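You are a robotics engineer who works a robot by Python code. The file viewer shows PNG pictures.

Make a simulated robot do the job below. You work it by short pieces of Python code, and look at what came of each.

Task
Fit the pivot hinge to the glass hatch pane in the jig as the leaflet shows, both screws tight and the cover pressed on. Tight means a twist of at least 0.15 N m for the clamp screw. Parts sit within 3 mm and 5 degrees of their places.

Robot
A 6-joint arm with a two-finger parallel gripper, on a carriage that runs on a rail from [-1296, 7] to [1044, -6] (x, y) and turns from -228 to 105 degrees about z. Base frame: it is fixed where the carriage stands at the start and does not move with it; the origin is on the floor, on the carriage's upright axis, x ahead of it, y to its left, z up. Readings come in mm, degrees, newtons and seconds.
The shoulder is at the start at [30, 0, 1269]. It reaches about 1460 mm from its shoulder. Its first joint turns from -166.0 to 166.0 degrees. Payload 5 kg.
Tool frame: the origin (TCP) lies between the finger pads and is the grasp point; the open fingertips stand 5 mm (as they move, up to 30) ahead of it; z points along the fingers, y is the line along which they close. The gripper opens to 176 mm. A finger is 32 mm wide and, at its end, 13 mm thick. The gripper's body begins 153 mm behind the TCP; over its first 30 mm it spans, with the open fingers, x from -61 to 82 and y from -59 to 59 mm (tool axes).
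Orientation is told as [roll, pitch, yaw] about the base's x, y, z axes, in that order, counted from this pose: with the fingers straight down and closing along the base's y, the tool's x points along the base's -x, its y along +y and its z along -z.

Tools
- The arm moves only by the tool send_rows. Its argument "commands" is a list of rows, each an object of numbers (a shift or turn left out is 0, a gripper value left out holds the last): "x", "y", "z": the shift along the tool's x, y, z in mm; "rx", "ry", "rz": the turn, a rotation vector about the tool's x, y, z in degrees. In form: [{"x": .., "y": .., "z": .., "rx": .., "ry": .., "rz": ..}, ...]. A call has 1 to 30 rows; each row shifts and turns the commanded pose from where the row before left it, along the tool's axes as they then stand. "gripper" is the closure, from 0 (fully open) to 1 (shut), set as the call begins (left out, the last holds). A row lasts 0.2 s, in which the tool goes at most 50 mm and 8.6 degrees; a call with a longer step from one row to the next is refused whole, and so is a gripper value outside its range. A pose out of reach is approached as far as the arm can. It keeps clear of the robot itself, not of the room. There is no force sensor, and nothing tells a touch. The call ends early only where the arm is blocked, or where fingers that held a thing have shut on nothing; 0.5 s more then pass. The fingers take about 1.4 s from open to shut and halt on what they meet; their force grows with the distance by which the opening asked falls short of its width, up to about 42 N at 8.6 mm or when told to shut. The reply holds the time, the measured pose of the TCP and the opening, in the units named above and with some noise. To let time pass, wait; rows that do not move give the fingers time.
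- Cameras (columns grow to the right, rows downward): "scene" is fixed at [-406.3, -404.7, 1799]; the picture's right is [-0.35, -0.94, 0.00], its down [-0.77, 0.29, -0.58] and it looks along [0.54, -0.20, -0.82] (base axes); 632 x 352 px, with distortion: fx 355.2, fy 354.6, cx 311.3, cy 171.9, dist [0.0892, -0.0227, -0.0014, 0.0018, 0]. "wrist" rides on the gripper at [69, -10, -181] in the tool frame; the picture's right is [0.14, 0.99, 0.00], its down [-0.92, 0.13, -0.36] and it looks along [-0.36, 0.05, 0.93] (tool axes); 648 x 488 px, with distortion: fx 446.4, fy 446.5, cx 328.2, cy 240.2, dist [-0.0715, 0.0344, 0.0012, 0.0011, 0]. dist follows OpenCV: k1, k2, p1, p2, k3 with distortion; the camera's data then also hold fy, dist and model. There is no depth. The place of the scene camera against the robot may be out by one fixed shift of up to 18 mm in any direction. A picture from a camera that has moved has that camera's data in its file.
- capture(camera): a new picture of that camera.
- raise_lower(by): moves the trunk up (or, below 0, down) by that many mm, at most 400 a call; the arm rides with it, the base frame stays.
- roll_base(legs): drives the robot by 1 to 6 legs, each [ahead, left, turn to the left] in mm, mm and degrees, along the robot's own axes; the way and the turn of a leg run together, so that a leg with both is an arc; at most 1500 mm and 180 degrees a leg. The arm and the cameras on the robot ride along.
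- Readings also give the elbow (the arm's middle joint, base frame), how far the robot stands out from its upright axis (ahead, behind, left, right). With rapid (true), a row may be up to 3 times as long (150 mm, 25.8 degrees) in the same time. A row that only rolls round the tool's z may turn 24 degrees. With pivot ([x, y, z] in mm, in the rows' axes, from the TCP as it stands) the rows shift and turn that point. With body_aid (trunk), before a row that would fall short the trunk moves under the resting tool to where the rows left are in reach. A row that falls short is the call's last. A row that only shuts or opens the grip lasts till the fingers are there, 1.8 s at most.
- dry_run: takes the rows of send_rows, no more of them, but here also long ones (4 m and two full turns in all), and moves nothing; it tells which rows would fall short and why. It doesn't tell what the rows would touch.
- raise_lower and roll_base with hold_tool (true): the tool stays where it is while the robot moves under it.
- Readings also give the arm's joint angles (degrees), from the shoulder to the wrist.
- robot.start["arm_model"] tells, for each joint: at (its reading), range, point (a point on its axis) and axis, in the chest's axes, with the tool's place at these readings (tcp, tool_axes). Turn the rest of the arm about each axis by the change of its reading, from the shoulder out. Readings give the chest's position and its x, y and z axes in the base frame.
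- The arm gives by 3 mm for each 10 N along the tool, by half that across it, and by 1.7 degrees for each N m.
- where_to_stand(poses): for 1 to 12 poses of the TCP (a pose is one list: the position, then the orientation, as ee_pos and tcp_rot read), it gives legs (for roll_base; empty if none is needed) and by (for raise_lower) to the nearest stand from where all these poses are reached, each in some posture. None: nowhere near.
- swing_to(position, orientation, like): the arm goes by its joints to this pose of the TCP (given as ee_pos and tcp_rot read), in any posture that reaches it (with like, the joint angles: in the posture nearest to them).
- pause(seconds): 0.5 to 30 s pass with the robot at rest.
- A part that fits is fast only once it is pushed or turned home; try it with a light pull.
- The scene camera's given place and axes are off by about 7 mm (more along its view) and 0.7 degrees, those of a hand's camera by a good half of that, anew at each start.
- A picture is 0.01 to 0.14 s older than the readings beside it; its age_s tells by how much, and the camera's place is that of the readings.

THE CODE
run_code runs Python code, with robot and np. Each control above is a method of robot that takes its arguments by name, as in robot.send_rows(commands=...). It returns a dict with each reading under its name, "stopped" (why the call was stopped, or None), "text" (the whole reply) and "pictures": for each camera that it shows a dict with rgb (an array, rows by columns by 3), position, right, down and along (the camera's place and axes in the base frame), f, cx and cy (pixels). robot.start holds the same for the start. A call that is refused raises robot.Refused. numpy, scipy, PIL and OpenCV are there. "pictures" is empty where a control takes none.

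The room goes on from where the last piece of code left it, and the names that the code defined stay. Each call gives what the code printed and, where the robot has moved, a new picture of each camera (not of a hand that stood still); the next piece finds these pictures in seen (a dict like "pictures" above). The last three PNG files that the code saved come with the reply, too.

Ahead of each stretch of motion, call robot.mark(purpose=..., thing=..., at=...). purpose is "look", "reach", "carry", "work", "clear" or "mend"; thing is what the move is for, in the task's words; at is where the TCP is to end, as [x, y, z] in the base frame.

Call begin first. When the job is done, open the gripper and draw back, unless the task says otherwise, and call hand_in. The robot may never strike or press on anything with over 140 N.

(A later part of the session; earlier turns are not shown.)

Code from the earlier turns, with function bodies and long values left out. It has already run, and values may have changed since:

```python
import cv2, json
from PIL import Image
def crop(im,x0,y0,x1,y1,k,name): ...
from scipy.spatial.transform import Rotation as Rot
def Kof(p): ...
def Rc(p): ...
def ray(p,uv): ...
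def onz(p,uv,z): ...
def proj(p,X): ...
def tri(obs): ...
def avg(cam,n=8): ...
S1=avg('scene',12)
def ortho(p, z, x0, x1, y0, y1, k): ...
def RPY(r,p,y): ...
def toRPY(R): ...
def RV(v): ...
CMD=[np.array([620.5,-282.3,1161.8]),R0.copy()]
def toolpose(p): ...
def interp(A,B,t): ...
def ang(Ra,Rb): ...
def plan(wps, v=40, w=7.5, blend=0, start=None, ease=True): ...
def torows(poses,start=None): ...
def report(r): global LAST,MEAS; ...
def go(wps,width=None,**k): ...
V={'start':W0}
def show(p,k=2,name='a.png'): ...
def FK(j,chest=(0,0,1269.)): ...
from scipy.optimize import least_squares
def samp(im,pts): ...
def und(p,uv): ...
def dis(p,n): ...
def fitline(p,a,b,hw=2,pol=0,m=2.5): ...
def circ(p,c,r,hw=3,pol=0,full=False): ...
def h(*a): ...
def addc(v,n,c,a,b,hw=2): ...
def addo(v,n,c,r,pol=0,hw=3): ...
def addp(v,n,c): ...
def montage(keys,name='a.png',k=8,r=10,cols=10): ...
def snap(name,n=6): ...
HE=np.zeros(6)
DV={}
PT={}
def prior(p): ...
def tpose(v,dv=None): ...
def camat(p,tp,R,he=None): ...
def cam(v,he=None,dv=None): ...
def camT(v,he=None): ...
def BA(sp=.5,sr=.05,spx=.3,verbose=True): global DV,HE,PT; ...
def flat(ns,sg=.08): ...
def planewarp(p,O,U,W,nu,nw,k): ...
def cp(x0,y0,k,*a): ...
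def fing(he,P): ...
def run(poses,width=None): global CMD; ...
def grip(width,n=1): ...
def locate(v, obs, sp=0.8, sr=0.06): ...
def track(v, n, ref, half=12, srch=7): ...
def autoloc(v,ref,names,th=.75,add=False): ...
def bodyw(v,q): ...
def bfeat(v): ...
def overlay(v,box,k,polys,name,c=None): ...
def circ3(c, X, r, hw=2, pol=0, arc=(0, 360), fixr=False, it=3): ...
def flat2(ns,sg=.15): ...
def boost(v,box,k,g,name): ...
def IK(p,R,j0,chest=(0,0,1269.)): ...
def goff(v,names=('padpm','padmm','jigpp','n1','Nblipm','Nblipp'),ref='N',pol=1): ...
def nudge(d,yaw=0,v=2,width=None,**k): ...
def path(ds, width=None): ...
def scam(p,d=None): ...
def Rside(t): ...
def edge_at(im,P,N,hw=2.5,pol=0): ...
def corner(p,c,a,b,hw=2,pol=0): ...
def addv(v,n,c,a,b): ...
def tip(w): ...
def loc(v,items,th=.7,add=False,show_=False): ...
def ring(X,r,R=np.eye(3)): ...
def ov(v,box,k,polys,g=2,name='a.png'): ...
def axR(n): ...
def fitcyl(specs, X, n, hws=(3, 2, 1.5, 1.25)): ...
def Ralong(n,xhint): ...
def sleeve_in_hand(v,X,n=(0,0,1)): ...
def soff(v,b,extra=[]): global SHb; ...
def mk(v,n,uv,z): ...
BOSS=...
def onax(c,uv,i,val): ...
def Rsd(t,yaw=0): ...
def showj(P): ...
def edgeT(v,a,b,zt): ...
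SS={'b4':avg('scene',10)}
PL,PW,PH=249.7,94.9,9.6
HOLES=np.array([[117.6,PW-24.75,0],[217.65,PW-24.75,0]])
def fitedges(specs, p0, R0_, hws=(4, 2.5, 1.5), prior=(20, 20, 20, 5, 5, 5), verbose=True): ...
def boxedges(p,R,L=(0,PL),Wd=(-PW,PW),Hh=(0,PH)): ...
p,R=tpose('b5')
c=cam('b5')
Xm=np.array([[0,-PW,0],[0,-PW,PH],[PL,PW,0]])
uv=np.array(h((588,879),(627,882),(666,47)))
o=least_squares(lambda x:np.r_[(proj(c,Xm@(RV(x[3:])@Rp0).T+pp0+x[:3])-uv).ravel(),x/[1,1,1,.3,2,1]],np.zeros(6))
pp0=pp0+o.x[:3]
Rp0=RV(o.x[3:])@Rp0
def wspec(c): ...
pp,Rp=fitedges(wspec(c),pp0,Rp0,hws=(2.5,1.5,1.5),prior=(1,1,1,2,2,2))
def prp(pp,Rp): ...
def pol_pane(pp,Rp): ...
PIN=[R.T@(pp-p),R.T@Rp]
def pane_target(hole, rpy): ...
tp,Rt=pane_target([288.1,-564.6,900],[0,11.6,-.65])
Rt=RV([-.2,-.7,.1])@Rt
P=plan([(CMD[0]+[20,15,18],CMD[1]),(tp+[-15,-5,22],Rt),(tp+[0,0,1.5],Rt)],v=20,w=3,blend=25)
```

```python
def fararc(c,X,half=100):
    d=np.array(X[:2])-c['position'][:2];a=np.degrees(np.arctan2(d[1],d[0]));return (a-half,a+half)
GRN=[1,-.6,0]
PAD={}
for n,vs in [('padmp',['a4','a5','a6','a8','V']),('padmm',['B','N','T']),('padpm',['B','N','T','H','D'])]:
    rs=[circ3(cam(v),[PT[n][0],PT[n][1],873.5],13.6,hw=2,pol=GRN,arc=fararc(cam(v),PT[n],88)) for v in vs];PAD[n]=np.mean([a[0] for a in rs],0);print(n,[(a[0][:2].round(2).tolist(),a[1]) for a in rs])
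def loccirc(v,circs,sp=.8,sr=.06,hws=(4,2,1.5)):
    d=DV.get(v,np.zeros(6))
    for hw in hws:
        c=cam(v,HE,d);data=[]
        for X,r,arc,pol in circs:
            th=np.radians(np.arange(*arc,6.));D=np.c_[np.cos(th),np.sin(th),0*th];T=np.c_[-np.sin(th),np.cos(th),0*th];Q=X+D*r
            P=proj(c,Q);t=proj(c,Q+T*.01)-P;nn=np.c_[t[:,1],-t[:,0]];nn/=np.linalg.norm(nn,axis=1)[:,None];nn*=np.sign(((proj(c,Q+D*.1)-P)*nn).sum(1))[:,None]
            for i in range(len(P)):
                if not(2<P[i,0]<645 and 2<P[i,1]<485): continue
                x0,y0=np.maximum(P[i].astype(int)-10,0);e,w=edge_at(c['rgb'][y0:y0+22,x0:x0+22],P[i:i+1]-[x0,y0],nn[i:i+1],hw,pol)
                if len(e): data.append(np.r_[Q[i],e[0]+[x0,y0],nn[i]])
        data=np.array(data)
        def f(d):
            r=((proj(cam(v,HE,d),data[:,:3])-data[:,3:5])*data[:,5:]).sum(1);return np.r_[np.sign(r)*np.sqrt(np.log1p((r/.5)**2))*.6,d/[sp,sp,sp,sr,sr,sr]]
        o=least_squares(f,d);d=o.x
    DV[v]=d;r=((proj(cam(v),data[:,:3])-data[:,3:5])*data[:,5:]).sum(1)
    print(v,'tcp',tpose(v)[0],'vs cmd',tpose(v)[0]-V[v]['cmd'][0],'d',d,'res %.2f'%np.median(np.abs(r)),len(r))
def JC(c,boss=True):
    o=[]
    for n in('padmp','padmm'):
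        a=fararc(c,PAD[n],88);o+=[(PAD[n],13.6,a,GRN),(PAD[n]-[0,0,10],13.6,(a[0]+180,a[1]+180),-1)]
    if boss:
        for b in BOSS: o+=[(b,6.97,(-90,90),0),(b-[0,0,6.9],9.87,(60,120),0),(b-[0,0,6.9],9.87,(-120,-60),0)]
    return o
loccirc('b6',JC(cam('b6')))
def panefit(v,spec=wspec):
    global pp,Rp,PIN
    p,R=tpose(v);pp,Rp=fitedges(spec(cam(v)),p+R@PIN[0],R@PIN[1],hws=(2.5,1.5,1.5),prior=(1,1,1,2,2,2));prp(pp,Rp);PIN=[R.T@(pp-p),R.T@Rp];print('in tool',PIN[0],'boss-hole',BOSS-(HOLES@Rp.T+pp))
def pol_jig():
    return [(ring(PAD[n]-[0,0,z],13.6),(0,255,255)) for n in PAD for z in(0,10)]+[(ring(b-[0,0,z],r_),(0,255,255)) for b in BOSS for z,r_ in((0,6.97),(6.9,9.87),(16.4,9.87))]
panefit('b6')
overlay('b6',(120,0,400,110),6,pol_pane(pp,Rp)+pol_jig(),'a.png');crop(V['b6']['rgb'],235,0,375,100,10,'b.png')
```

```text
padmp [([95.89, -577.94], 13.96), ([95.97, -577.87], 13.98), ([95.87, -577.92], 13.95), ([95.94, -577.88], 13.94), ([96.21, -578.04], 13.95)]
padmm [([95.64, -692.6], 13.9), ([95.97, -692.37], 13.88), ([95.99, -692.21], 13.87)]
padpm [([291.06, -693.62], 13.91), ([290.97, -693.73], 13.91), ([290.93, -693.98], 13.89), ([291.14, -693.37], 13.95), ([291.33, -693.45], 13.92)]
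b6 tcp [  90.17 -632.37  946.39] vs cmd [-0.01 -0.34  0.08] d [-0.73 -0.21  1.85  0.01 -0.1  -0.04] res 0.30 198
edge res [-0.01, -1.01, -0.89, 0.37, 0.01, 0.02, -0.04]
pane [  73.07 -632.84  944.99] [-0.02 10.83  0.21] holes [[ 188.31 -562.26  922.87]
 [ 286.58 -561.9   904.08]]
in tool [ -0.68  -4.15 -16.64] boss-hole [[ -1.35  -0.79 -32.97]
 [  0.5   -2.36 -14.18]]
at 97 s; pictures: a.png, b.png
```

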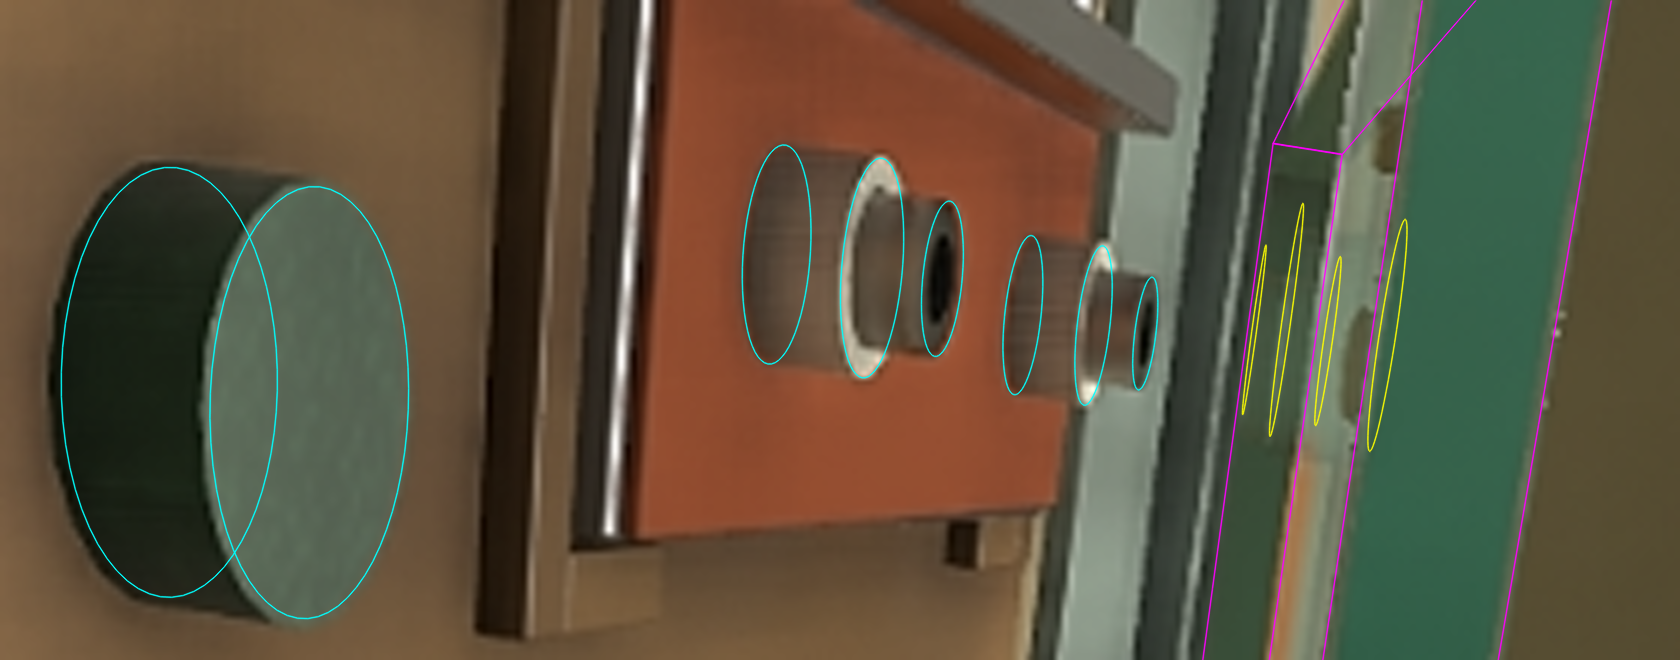

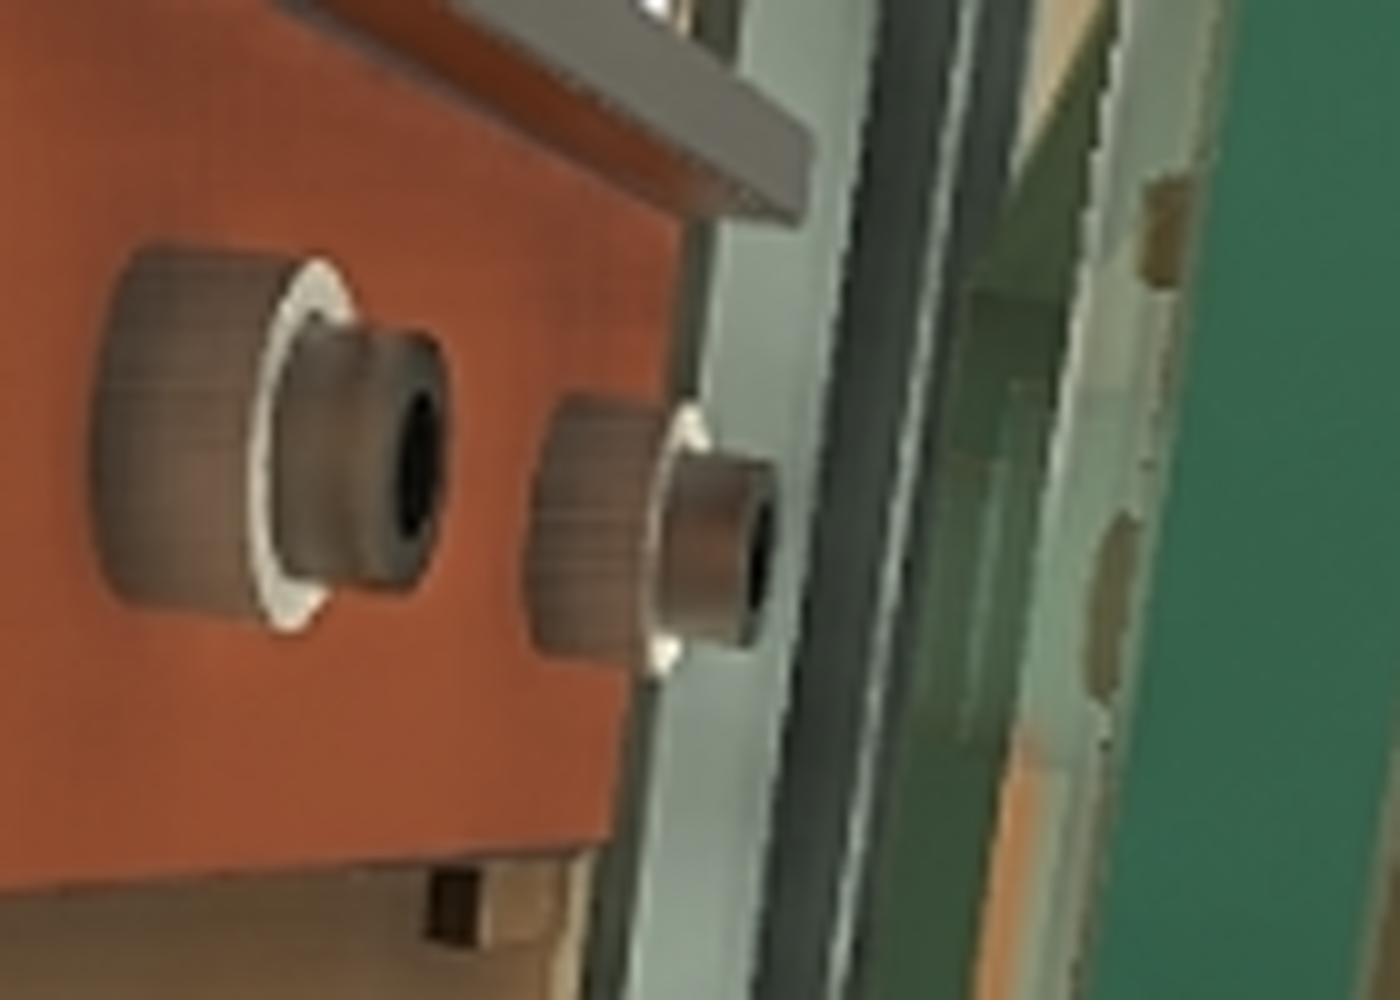

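```python
def wspec(c): return [(c,(0,22,0),(0,80,0),.5,0),(c,(0,22,PH),(0,80,PH),.5,0),(c,(0,-90,0),(0,-62,0),.5,0),(c,(0,-90,PH),(0,-45,PH),.5,0),(c,(0,-PW,1.5),(0,-PW,PH-1.5),1,0),(c,(PL,-15,0),(PL,90,0),1,0),(c,(150,PW,0),(PL-10,PW,0),.2,0),(c,(PL,PW,2),(PL,PW,PH-2),1.5,0)]
def sspec(c): return [(c,(PL,-85,PH/2),(PL,85,PH/2),1,'v'),(c,(0,-85,PH/2),(0,-25,PH/2),1,'v'),(c,(0,30,PH/2),(0,85,PH/2),1,'v'),(c,(10,PW,PH/2),(PL-10,PW,PH/2),1,'v'),(c,(10,-PW,PH/2),(PL-10,-PW,PH/2),1,'v')]
Ri=RV([0,0,-.42]);pi_=np.array([-139.6,-706.7,887.1])-Ri@[PL/2,PW,0]
a,b=fitedges(sspec(scam(S1)),pi_,Ri,hws=(2.5,2,2),prior=(10,10,.01,.01,.01,2));print('scene bias',a-pi_);prp(a,b);bias=(HOLES@b.T+a)-(HOLES@Ri.T+pi_);b_0=a-pi_
PIN[0]=np.array([-.5,-4,-15.5]);PIN[1]=tpose('b5')[1].T@Rot.from_euler('xyz',[.44,12.38,-.4],degrees=True).as_matrix()
PT['r1']=np.array([-213.4,-721.1,887.1]);PT['r2']=np.array([-213.5,-721.1,857.2]);PT['r3']=np.array([-74.1,-722,887.1]);PT['r4']=np.array([-74,-722,857.2])
locate('b5',dict(zip(['r1','r2','r3','r4'],h((434,23),(313,9),(592,77),(517,68)))))
panefit('b5')
a,b=fitedges(sspec(scam(SS['b5'])),pp,Rp,hws=(2.5,2,2),prior=(10,10,.01,.01,.01,2));print('scene says',a-b_0,HOLES@b.T+a-bias)
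def JC(c,boss=True):
    o=[]
    for n in('padmp','padmm'):
        a=fararc(c,PAD[n],88);o+=[(PAD[n],13.93,a,GRN),(PAD[n],13.93,(a[0]+200,a[1]+160),1),(PAD[n]-[0,0,10],13.93,(a[0]+180,a[1]+180),-1)]
    if boss:
        for b in BOSS: o+=[(b,6.97,(-90,90),0),(b-[0,0,6.9],9.87,(60,120),0),(b-[0,0,6.9],9.87,(-120,-60),0)]
    return o
def JC(c,boss=(0,1),pads=('padmp','padmm')):
    o=[]
    for n in pads:
        a=fararc(c,PAD[n],88);o+=[(PAD[n],13.93,a,GRN),(PAD[n],13.93,(a[0]+200,a[1]+160),-1),(PAD[n]-[0,0,10],13.93,(a[0]+180,a[1]+180),1)]
    for i in boss:
        b=BOSS[i];o+=[(b,6.97,(-90,90),0),(b-[0,0,6.9],9.87,(60,120),0),(b-[0,0,6.9],9.87,(-120,-60),0)]
    return o
def pol_jig():
    return [(ring(PAD[n]-[0,0,z],13.93),(0,255,255)) for n in PAD for z in(0,10)]+[(ring(b-[0,0,z],r_),(0,255,255)) for b in BOSS for z,r_ in((0,6.97),(6.9,9.87),(16.4,9.87))]
loccirc('b6',JC(cam('b6')));panefit('b6')
overlay('b6',(120,0,400,110),6,pol_pane(pp,Rp)+pol_jig(),'a.png')
```

```text
edge res [0.62, -0.14, -0.07, -0.37, 0.26]
scene bias [-2.54 -1.82  0.  ]
pane [-267.69 -802.5   887.1 ] [-0.   -0.   -0.14] holes [[-149.91 -732.64  887.1 ]
 [ -49.86 -732.89  887.1 ]]
b5 tcp [-248.44 -801.    955.49] vs cmd [ 1.26  0.4  -0.51] res [0.99 0.35 0.31 1.01]
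edge res [0.65, -0.07, 0.38, -0.16, 0.02, 0.0, 0.0]
pane [-264.43 -801.56  954.7 ] [ 0.48 12.44 -0.15] holes [[-149.27 -731.72  929.94]
 [ -51.57 -731.98  908.39]]
in tool [ -0.74  -3.77 -15.55] boss-hole [[336.24 168.67 -40.04]
 [338.66 167.72 -18.49]]
edge res [0.38, -0.11, -0.11, -0.25, 0.25]
scene says [-261.61 -801.56  954.7 ] [[-146.09 -732.33  929.94]
 [ -48.4  -733.11  908.39]]
b6 tcp [  92.43 -632.28  945.61] vs cmd [ 2.25 -0.25 -0.71] d [ 1.53 -0.12  1.06 -0.03 -0.17 -0.02] res 0.26 259
edge res [0.02, -0.74, -0.75, 0.33, -0.02, 0.08, 0.07]
pane [  76.   -632.57  944.07] [-0.13 10.76 -0.3 ] holes [[ 191.87 -563.03  921.95]
 [ 290.15 -563.54  903.26]]
in tool [ -0.49  -4.15 -15.97] boss-hole [[ -4.91  -0.03 -32.05]
 [ -3.07  -0.72 -13.36]]
at 97 s; pictures: a.png
```

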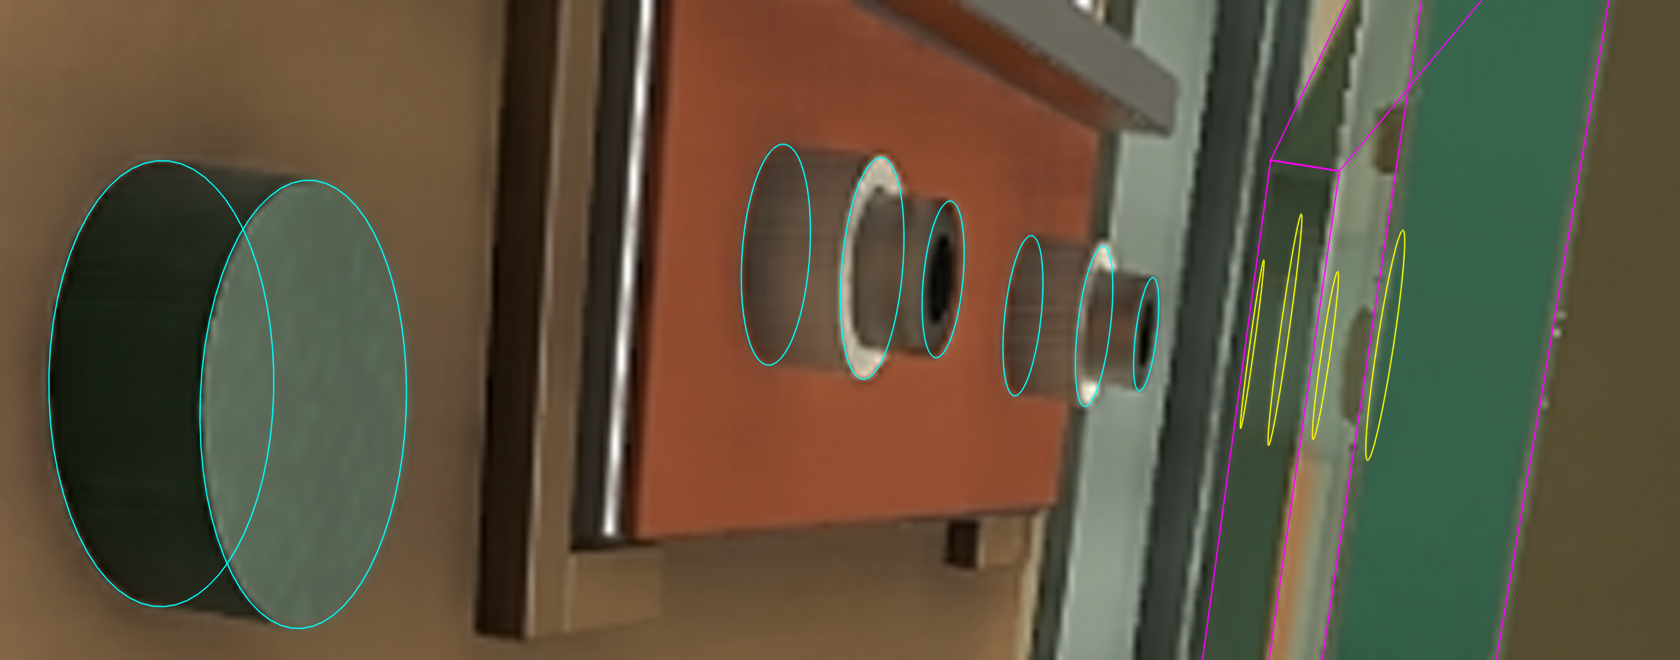

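```python
for v,(a,b) in {'b2':((598,727),(629,732)),'b3':((567,881),(606,890)),'b4':((581,877),(620,883)),'b5':((588,879),(627,882)),'b6':((588,879),(627,882))}.items():
    L=fitline(V[v],*h(a,b),hw=2.5,m=3);u=np.mean(h(a,b),0);n=und(V[v],[u])[0];n[1]=-(L[2]+L[0]*n[0])/L[1];u=dis(V[v],n)[0]
    print(v,u,'tool ray at x=-94.9:',onax(camT(v),u,0,-94.9),'world at y=-895.5',onax(cam(v),u,1,-895.5),'tcp',tpose(v)[0])
for v,u in {'b2':(607,63),'b3':(576,48),'b4':(446,24),'b5':(313,9)}.items(): print(v,'rib foot',onax(cam(v),h(u)[0],0,-213.5))
for v,u in {'b2':(612,592),'b3':(588,691),'b5':(313,627)}.items(): print(v,'far end of rack',onax(cam(v),h(u)[0],0,-213.5))
print(onax(cam('b5'),h((257,688))[0],0,-239.7),onz(cam('b1'),h((1023,474))[0],887.1),onz(cam('b1'),h((931,453))[0],857.2))
im=[cv2.resize(q['rgb'][190:315,355:500],None,fx=6,fy=6,interpolation=cv2.INTER_CUBIC) for q in(S1,SS['b5'])]
overlay(None,(355,190,500,315),6,pol_pane(pi_,Ri),'b.png',c=scam(S1));Image.fromarray(np.hstack(im)).save('a.png')
```

```text
b2 [306.5  365.19] tool ray at x=-94.9: [-94.9    0.76  39.58] world at y=-895.5 [-266.16 -895.5   892.33] tcp [-305.06 -800.19  898.85]
b3 [293.   442.77] tool ray at x=-94.9: [-94.9   -3.13 -17.77] world at y=-895.5 [-268.02 -895.5   891.38] tcp [-250.5  -799.39  892.14]
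b4 [300.   440.12] tool ray at x=-94.9: [-94.9   -0.06 -15.79] world at y=-895.5 [-264.89 -895.5   923.5 ] tcp [-248.01 -801.6   921.06]
b5 [303.5  440.09] tool ray at x=-94.9: [-94.9    1.53 -15.55] world at y=-895.5 [-264.67 -895.5   959.25] tcp [-248.44 -801.    955.49]
b6 [303.5  440.22] tool ray at x=-94.9: [-94.9    1.53 -15.62] world at y=-895.5 [ 237.19 -895.5   937.02] tcp [  92.43 -632.28  945.61]
b2 rib foot [-213.5  -720.38  857.14]
b3 rib foot [-213.5  -720.92  856.09]
b4 rib foot [-213.5  -721.71  855.52]
b5 rib foot [-213.5  -721.07  857.38]
b2 far end of rack [-213.5 -880.8  878.6]
b3 far end of rack [-213.5  -882.19  876.98]
b5 far end of rack [-213.5  -882.81  857.25]
[-239.7  -887.1   856.01] [-210.15 -880.46  887.1 ] [-239.29 -885.73  857.2 ]
at 97 s; pictures: b.png, a.png
```

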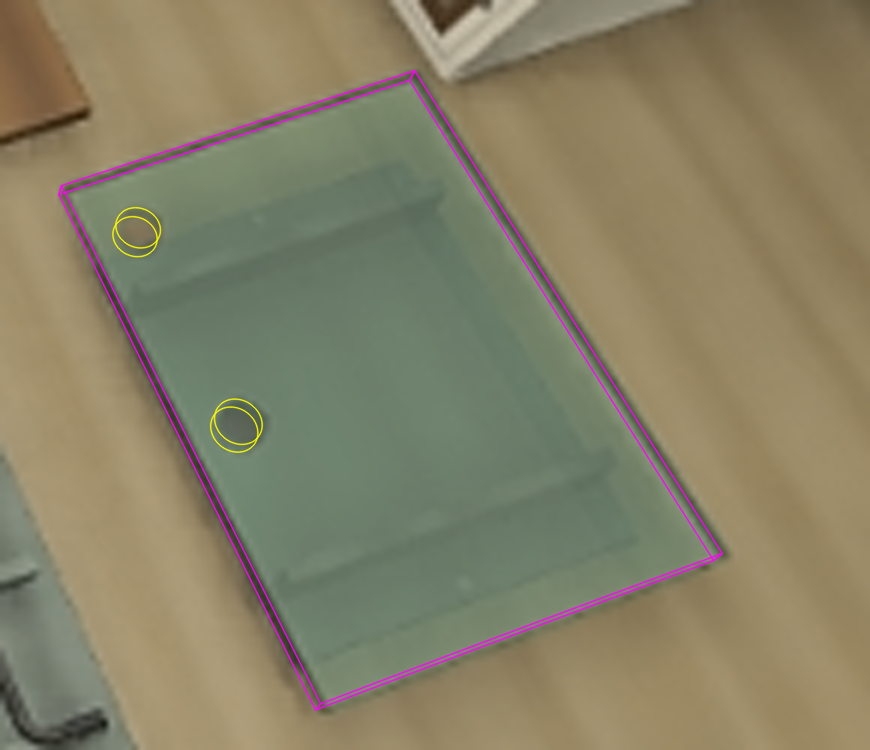

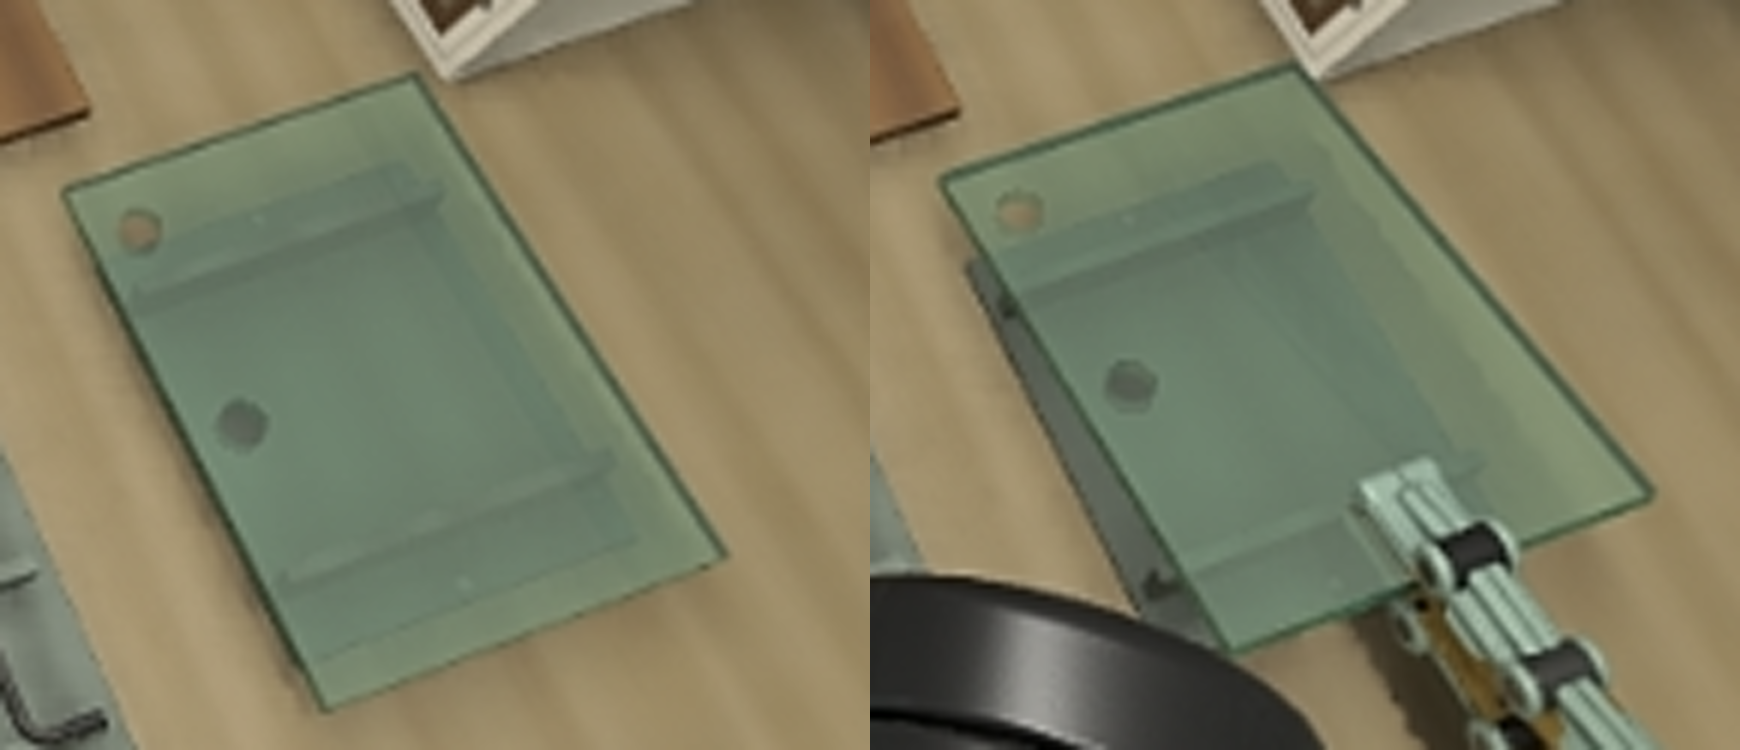

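```python
def pstate(v,boss=(0,1),pads=('padmp','padmm'),spec=None,box=(120,0,400,110)):
    snap(v,10);DV[v]=np.array([1.5,0,1,0,-.15,0]);loccirc(v,JC(cam(v),boss,pads),sp=1.5,sr=.12);panefit(v,spec or wspec)
    p,R=tpose(v);w=V[v]['grip']/2
    print('hand tilt %.1f'%np.degrees(np.arcsin(-R[2,2])),'body edge',p+R@[0,-59,-153],'knuckle',p+R@[0,-w-28,-25],'tip',p+R@[0,-w-13,28.5])
    overlay(v,box,5,pol_pane(pp,Rp)+pol_jig(),'a.png')
r=nudge([-2.4,.3,-15.5],yaw=-.35,v=3.5)
pstate('b7')
```

```text
t 98.4 stop None grip 9.9 | cmd [  87.78 -631.73  930.81] [ 80.72  -0.21 -91.19] | cam-cmd [-0.52 -0.46 -2.9 ] [ 0.16 -0.02 -0.05] | ee-cmd [ 0.52  0.03 -0.71] | j [113.4, 59.5, 0.0, 114.0, 67.0, 83.2, -84.0]
b7 tcp [  90.11 -632.06  930.02] vs cmd [ 2.33 -0.34 -0.79] d [ 2.33 -0.12  1.02 -0.01 -0.07 -0.03] res 0.25 231
edge res [0.4, -0.36, -0.14, -0.19, -0.02, 0.0, 0.52, -0.09]
pane [  74.23 -632.1   928.75] [ 0.16 10.87 -1.21] holes [[ 191.21 -564.4   906.76]
 [ 289.44 -566.47  887.89]]
in tool [ -0.39  -3.79 -15.46] boss-hole [[ -4.25   1.34 -16.86]
 [ -2.36   2.21   2.01]]
hand tilt 9.2 body edge [ -70.32 -628.54  896.25] knuckle [  60.17 -631.43  901.49] tip [ 115.37 -632.65  907.75]
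at 98 s; pictures: scene, wrist, a.png
```

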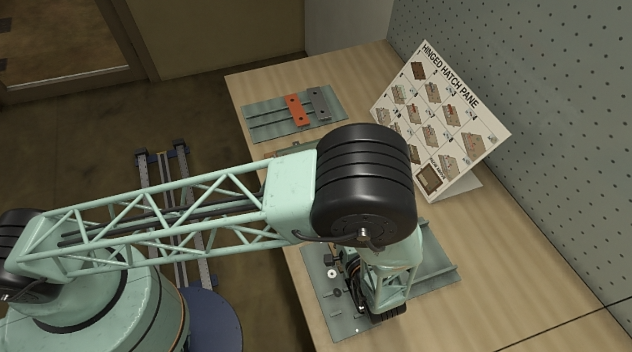

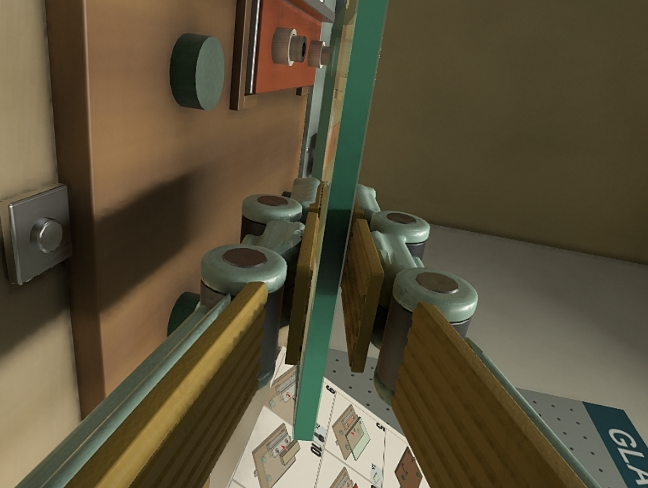

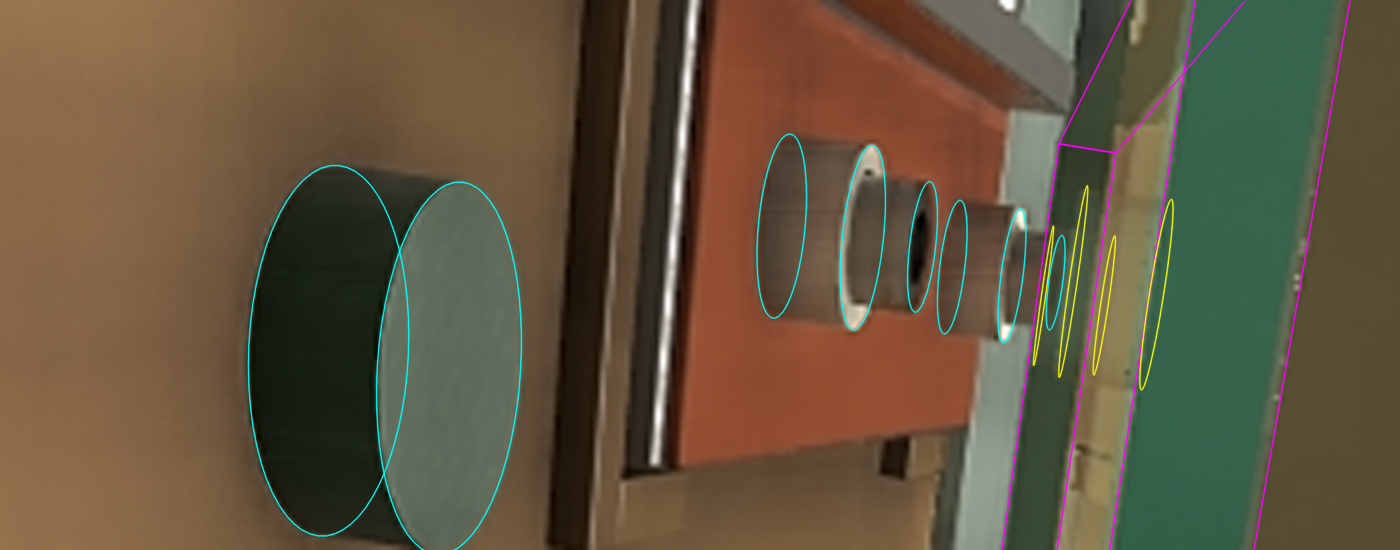

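```python
r=path([(-.6,.1,0,.25),(-1.2,.2,-1,.45),(-1.3,.2,-2.5,.45),(-1.3,.2,-4,.45),(-1.3,.2,-4.5,.45)])
pstate('b8',pads=('padmp',))
crop(V['b8']['rgb'],265,0,375,90,12,'b.png')
```

```text
t 99.6 stop None grip 9.9 | cmd [  86.48 -631.53  926.31] [ 80.72  -0.21 -90.74] | cam-cmd [ 1.89  1.56 -0.25] [ 0.03  0.15 -0.29] | ee-cmd [ 1.82 -0.37 -0.11] | j [113.4, 59.8, 0.0, 113.8, 66.8, 83.0, -84.3]
b8 tcp [  88.37 -631.38  926.23] vs cmd [ 1.89  0.14 -0.08] d [ 0.03 -0.45  0.1   0.01 -0.05 -0.01] res 0.25 180
edge res [0.52, -0.34, 0.05, -0.19, 0.01, -0.0, 0.6, -0.11]
pane [  72.61 -631.62  925.02] [ 0.01 11.05 -0.96] holes [[ 189.19 -563.42  902.49]
 [ 287.38 -565.07  883.33]]
in tool [ -0.52  -3.77 -15.34] boss-hole [[ -2.23   0.37 -12.6 ]
 [ -0.29   0.81   6.58]]
hand tilt 9.4 body edge [ -72.18 -628.6   892.96] knuckle [  58.34 -630.93  897.8 ] tip [ 113.56 -631.9   903.87]
at 100 s; pictures: scene, wrist, a.png, b.png
```

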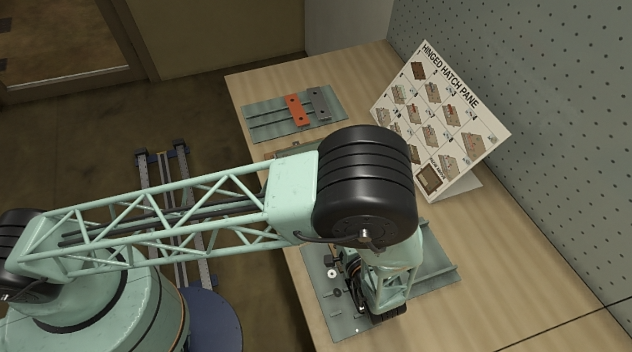

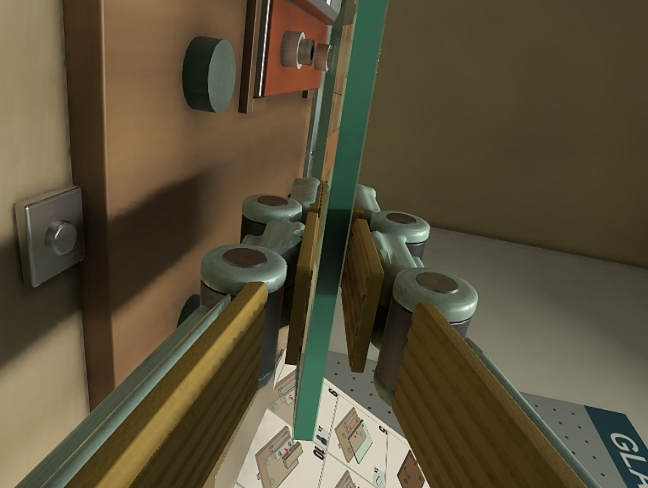

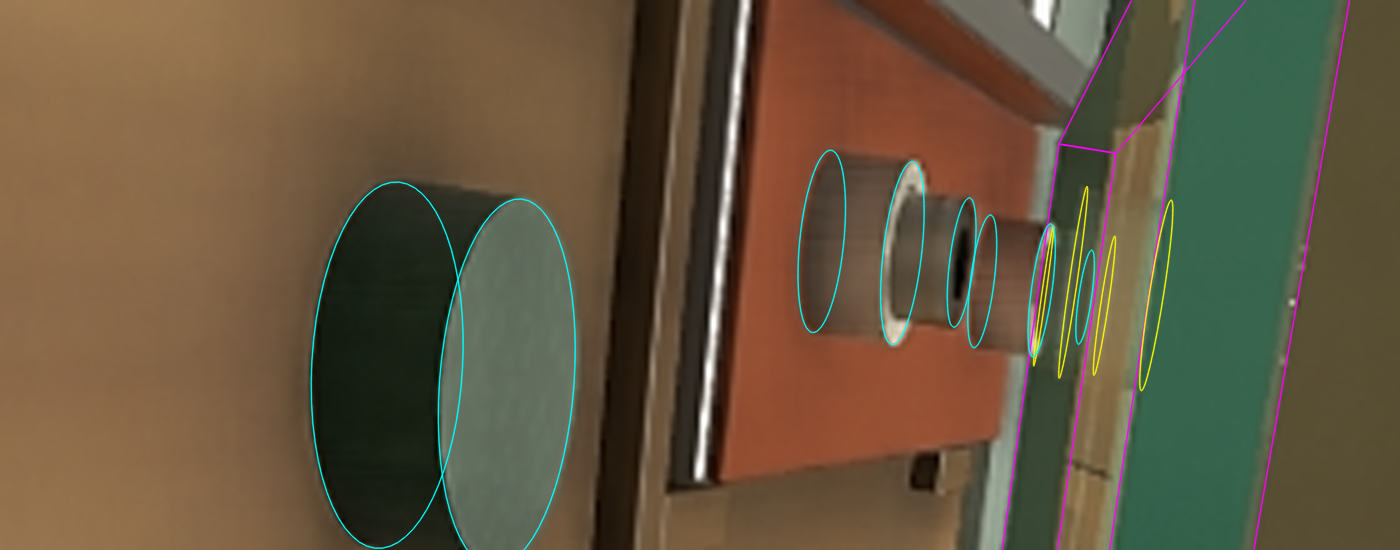

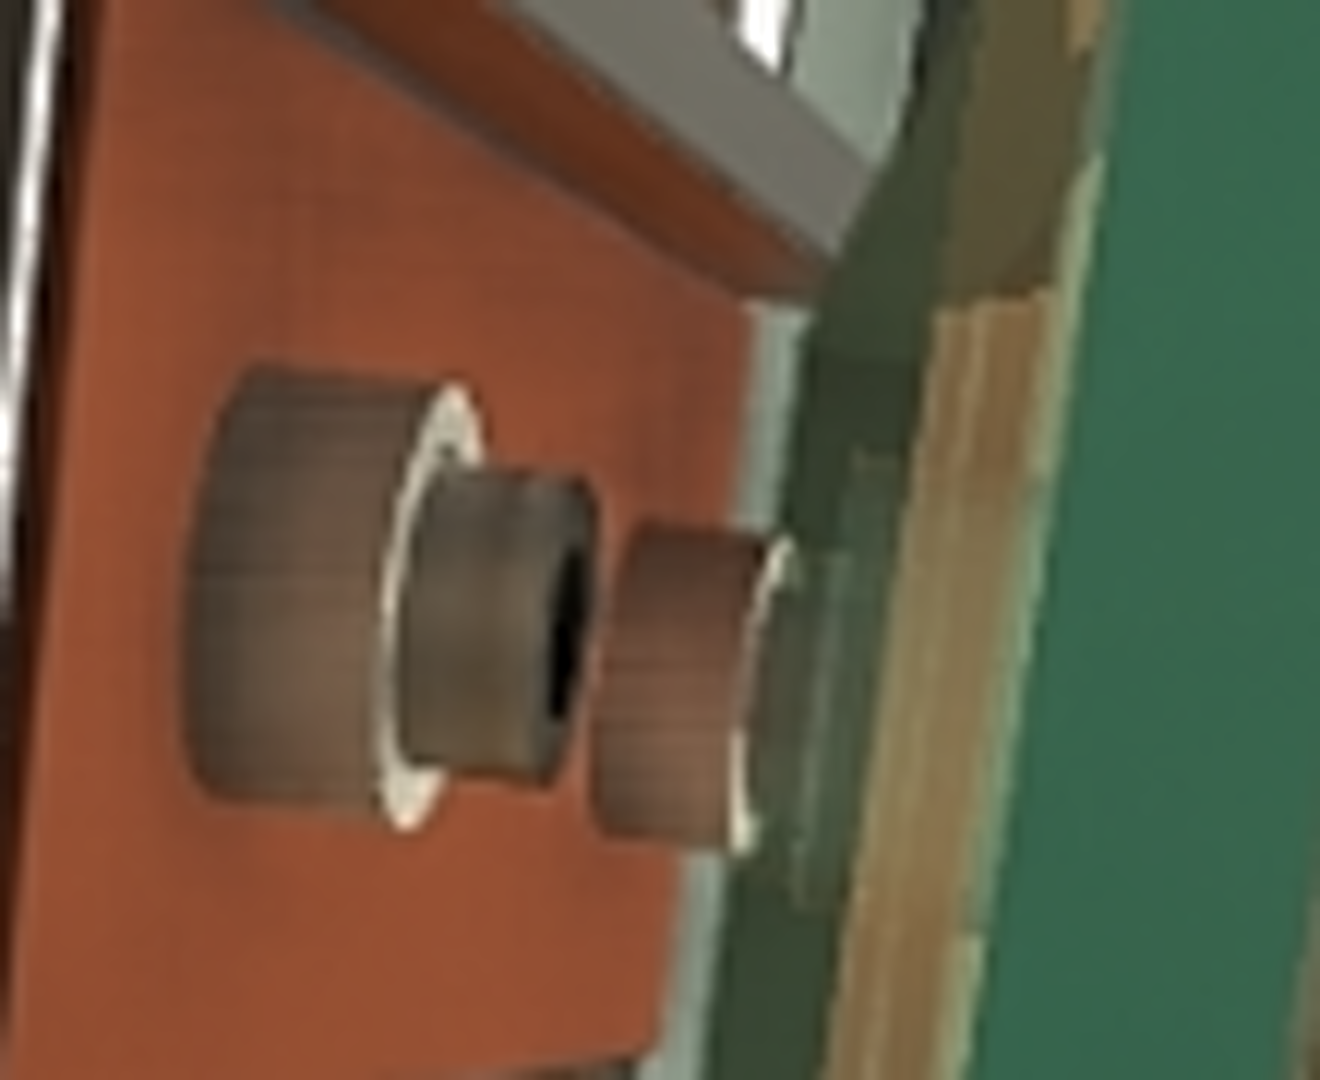

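```python
def path6(ds,width=None):
    p,R=CMD[0].copy(),CMD[1].copy()
    return run([[p+np.array(d[:3],float),RV(d[3:])@R] for d in ds],width)
r=path6([(.1,.3,0,0,.1,.1),(.25,.4,-.2,0,.45,.1),(.35,.4,-.4,0,.85,.1),(.4,.4,-.7,0,1.25,.1),(.4,.4,-1,0,1.6,.1)])
pstate('b9',boss=(0,),pads=('padmp',))
crop(V['b9']['rgb'],265,0,375,90,10,'b.png')
```

```text
t 100.9 stop None grip 9.9 | cmd [  86.88 -631.13  925.31] [ 79.12  -0.23 -90.63] | cam-cmd [ 1.14  0.93 -2.55] [ 0.32 -0.9  -0.11] | ee-cmd [ 1.52  0.43 -0.71] | j [113.3, 59.6, 0.0, 113.7, 66.4, 82.6, -83.8]
b9 tcp [  88.86 -630.65  925.55] vs cmd [1.98 0.47 0.24] d [ 0.62 -0.23  1.85  0.03 -0.14  0.01] res 0.24 133
edge res [0.43, -0.0, -0.58, 0.42, 0.02, -0.0, 0.76, 0.03]
pane [  72.97 -630.86  924.2 ] [ 0.41 11.31 -0.65] holes [[ 189.18 -562.03  901.64]
 [ 287.28 -563.14  882.02]]
in tool [ -0.42  -4.06 -15.42] boss-hole [[ -2.22  -1.03 -11.74]
 [ -0.19  -1.12   7.88]]
hand tilt 9.9 body edge [ -71.98 -628.47  893.71] knuckle [  58.58 -630.19  897.39] tip [ 113.85 -630.93  902.98]
at 101 s; pictures: scene, wrist, a.png, b.png
```

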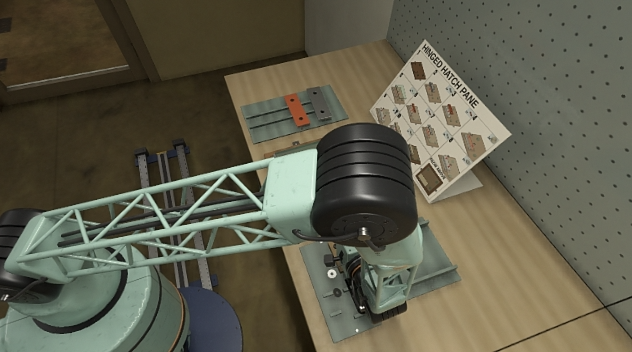

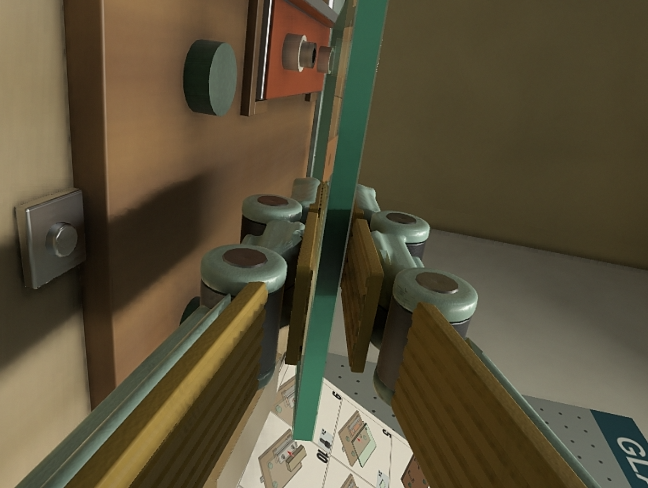

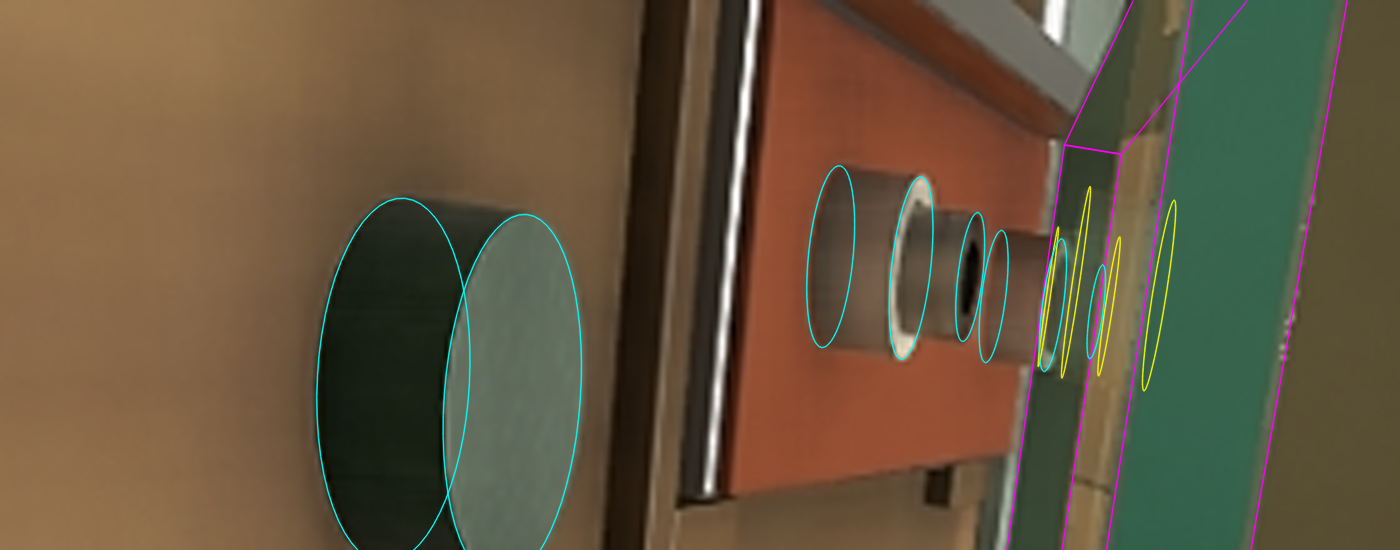

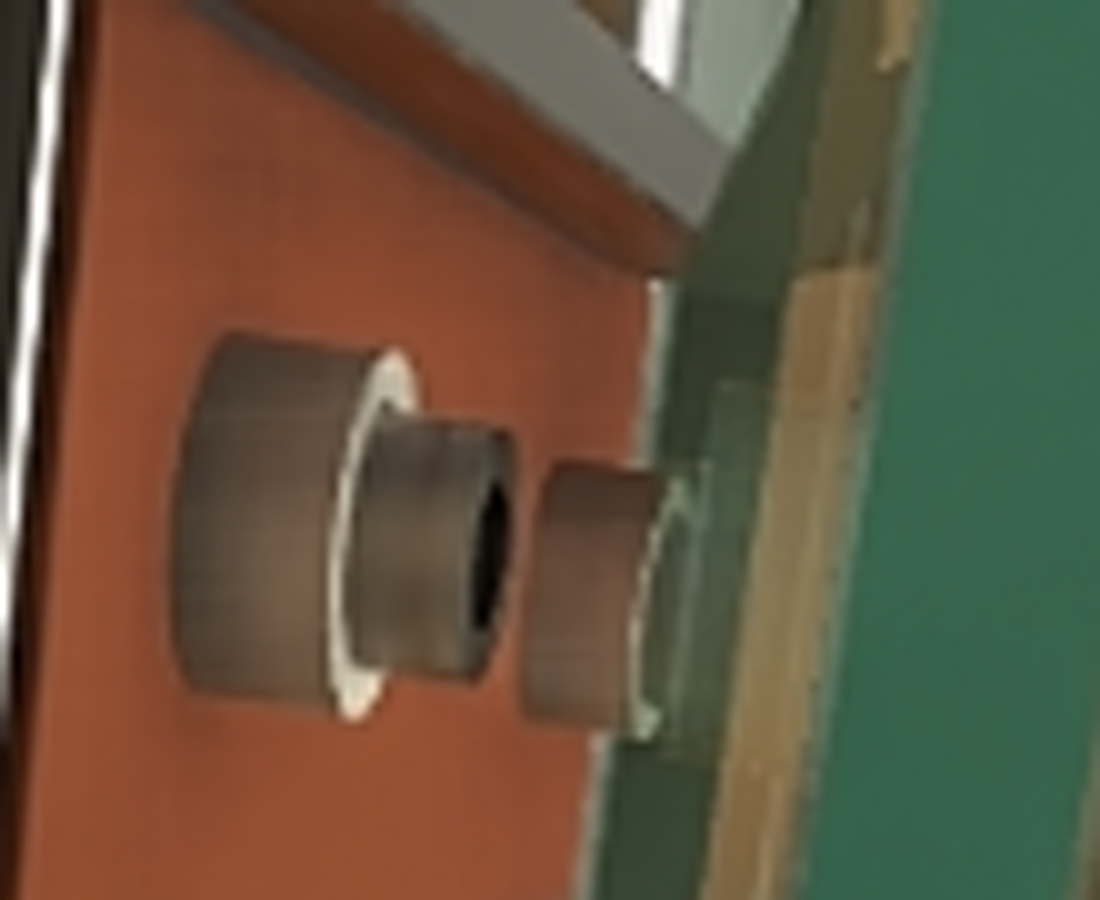

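```python
r=path6([(-.3,-.3,0,0,0,-.05),(-.7,-.6,0,0,0,-.1),(-1,-.7,0,0,0,-.1),(-1,-.7,0,0,0,-.1)])
pstate('c1',boss=(0,),pads=('padmp',))
crop(V['c1']['rgb'],265,0,375,90,10,'b.png')
```

```text
t 102.0 stop None grip 9.9 | cmd [  85.88 -631.83  925.31] [ 79.12  -0.23 -90.73] | cam-cmd [ 2.    0.64 -2.12] [ 0.16 -0.78  0.08] | ee-cmd [ 1.82 -0.47 -2.61] | j [113.3, 59.6, 0.0, 113.6, 66.3, 82.5, -83.8]
c1 tcp [  87.8  -631.45  924.75] vs cmd [ 1.92  0.37 -0.56] d [ 0.01  0.29  1.8   0.02 -0.16  0.03] res 0.24 133
edge res [0.12, -0.76, -0.02, -0.14, 0.0, -0.01, 0.5, 0.03]
pane [  71.94 -631.77  923.27] [ 0.01 11.16 -0.57] holes [[ 188.   -562.76  900.53]
 [ 286.16 -563.73  881.17]]
in tool [ -0.49  -4.2  -15.36] boss-hole [[ -1.04  -0.29 -10.63]
 [  0.93  -0.53   8.73]]
hand tilt 9.9 body edge [ -73.09 -629.7   893.07] knuckle [  57.48 -631.14  896.61] tip [ 112.77 -631.74  902.14]
at 102 s; pictures: scene, wrist, a.png, b.png
```

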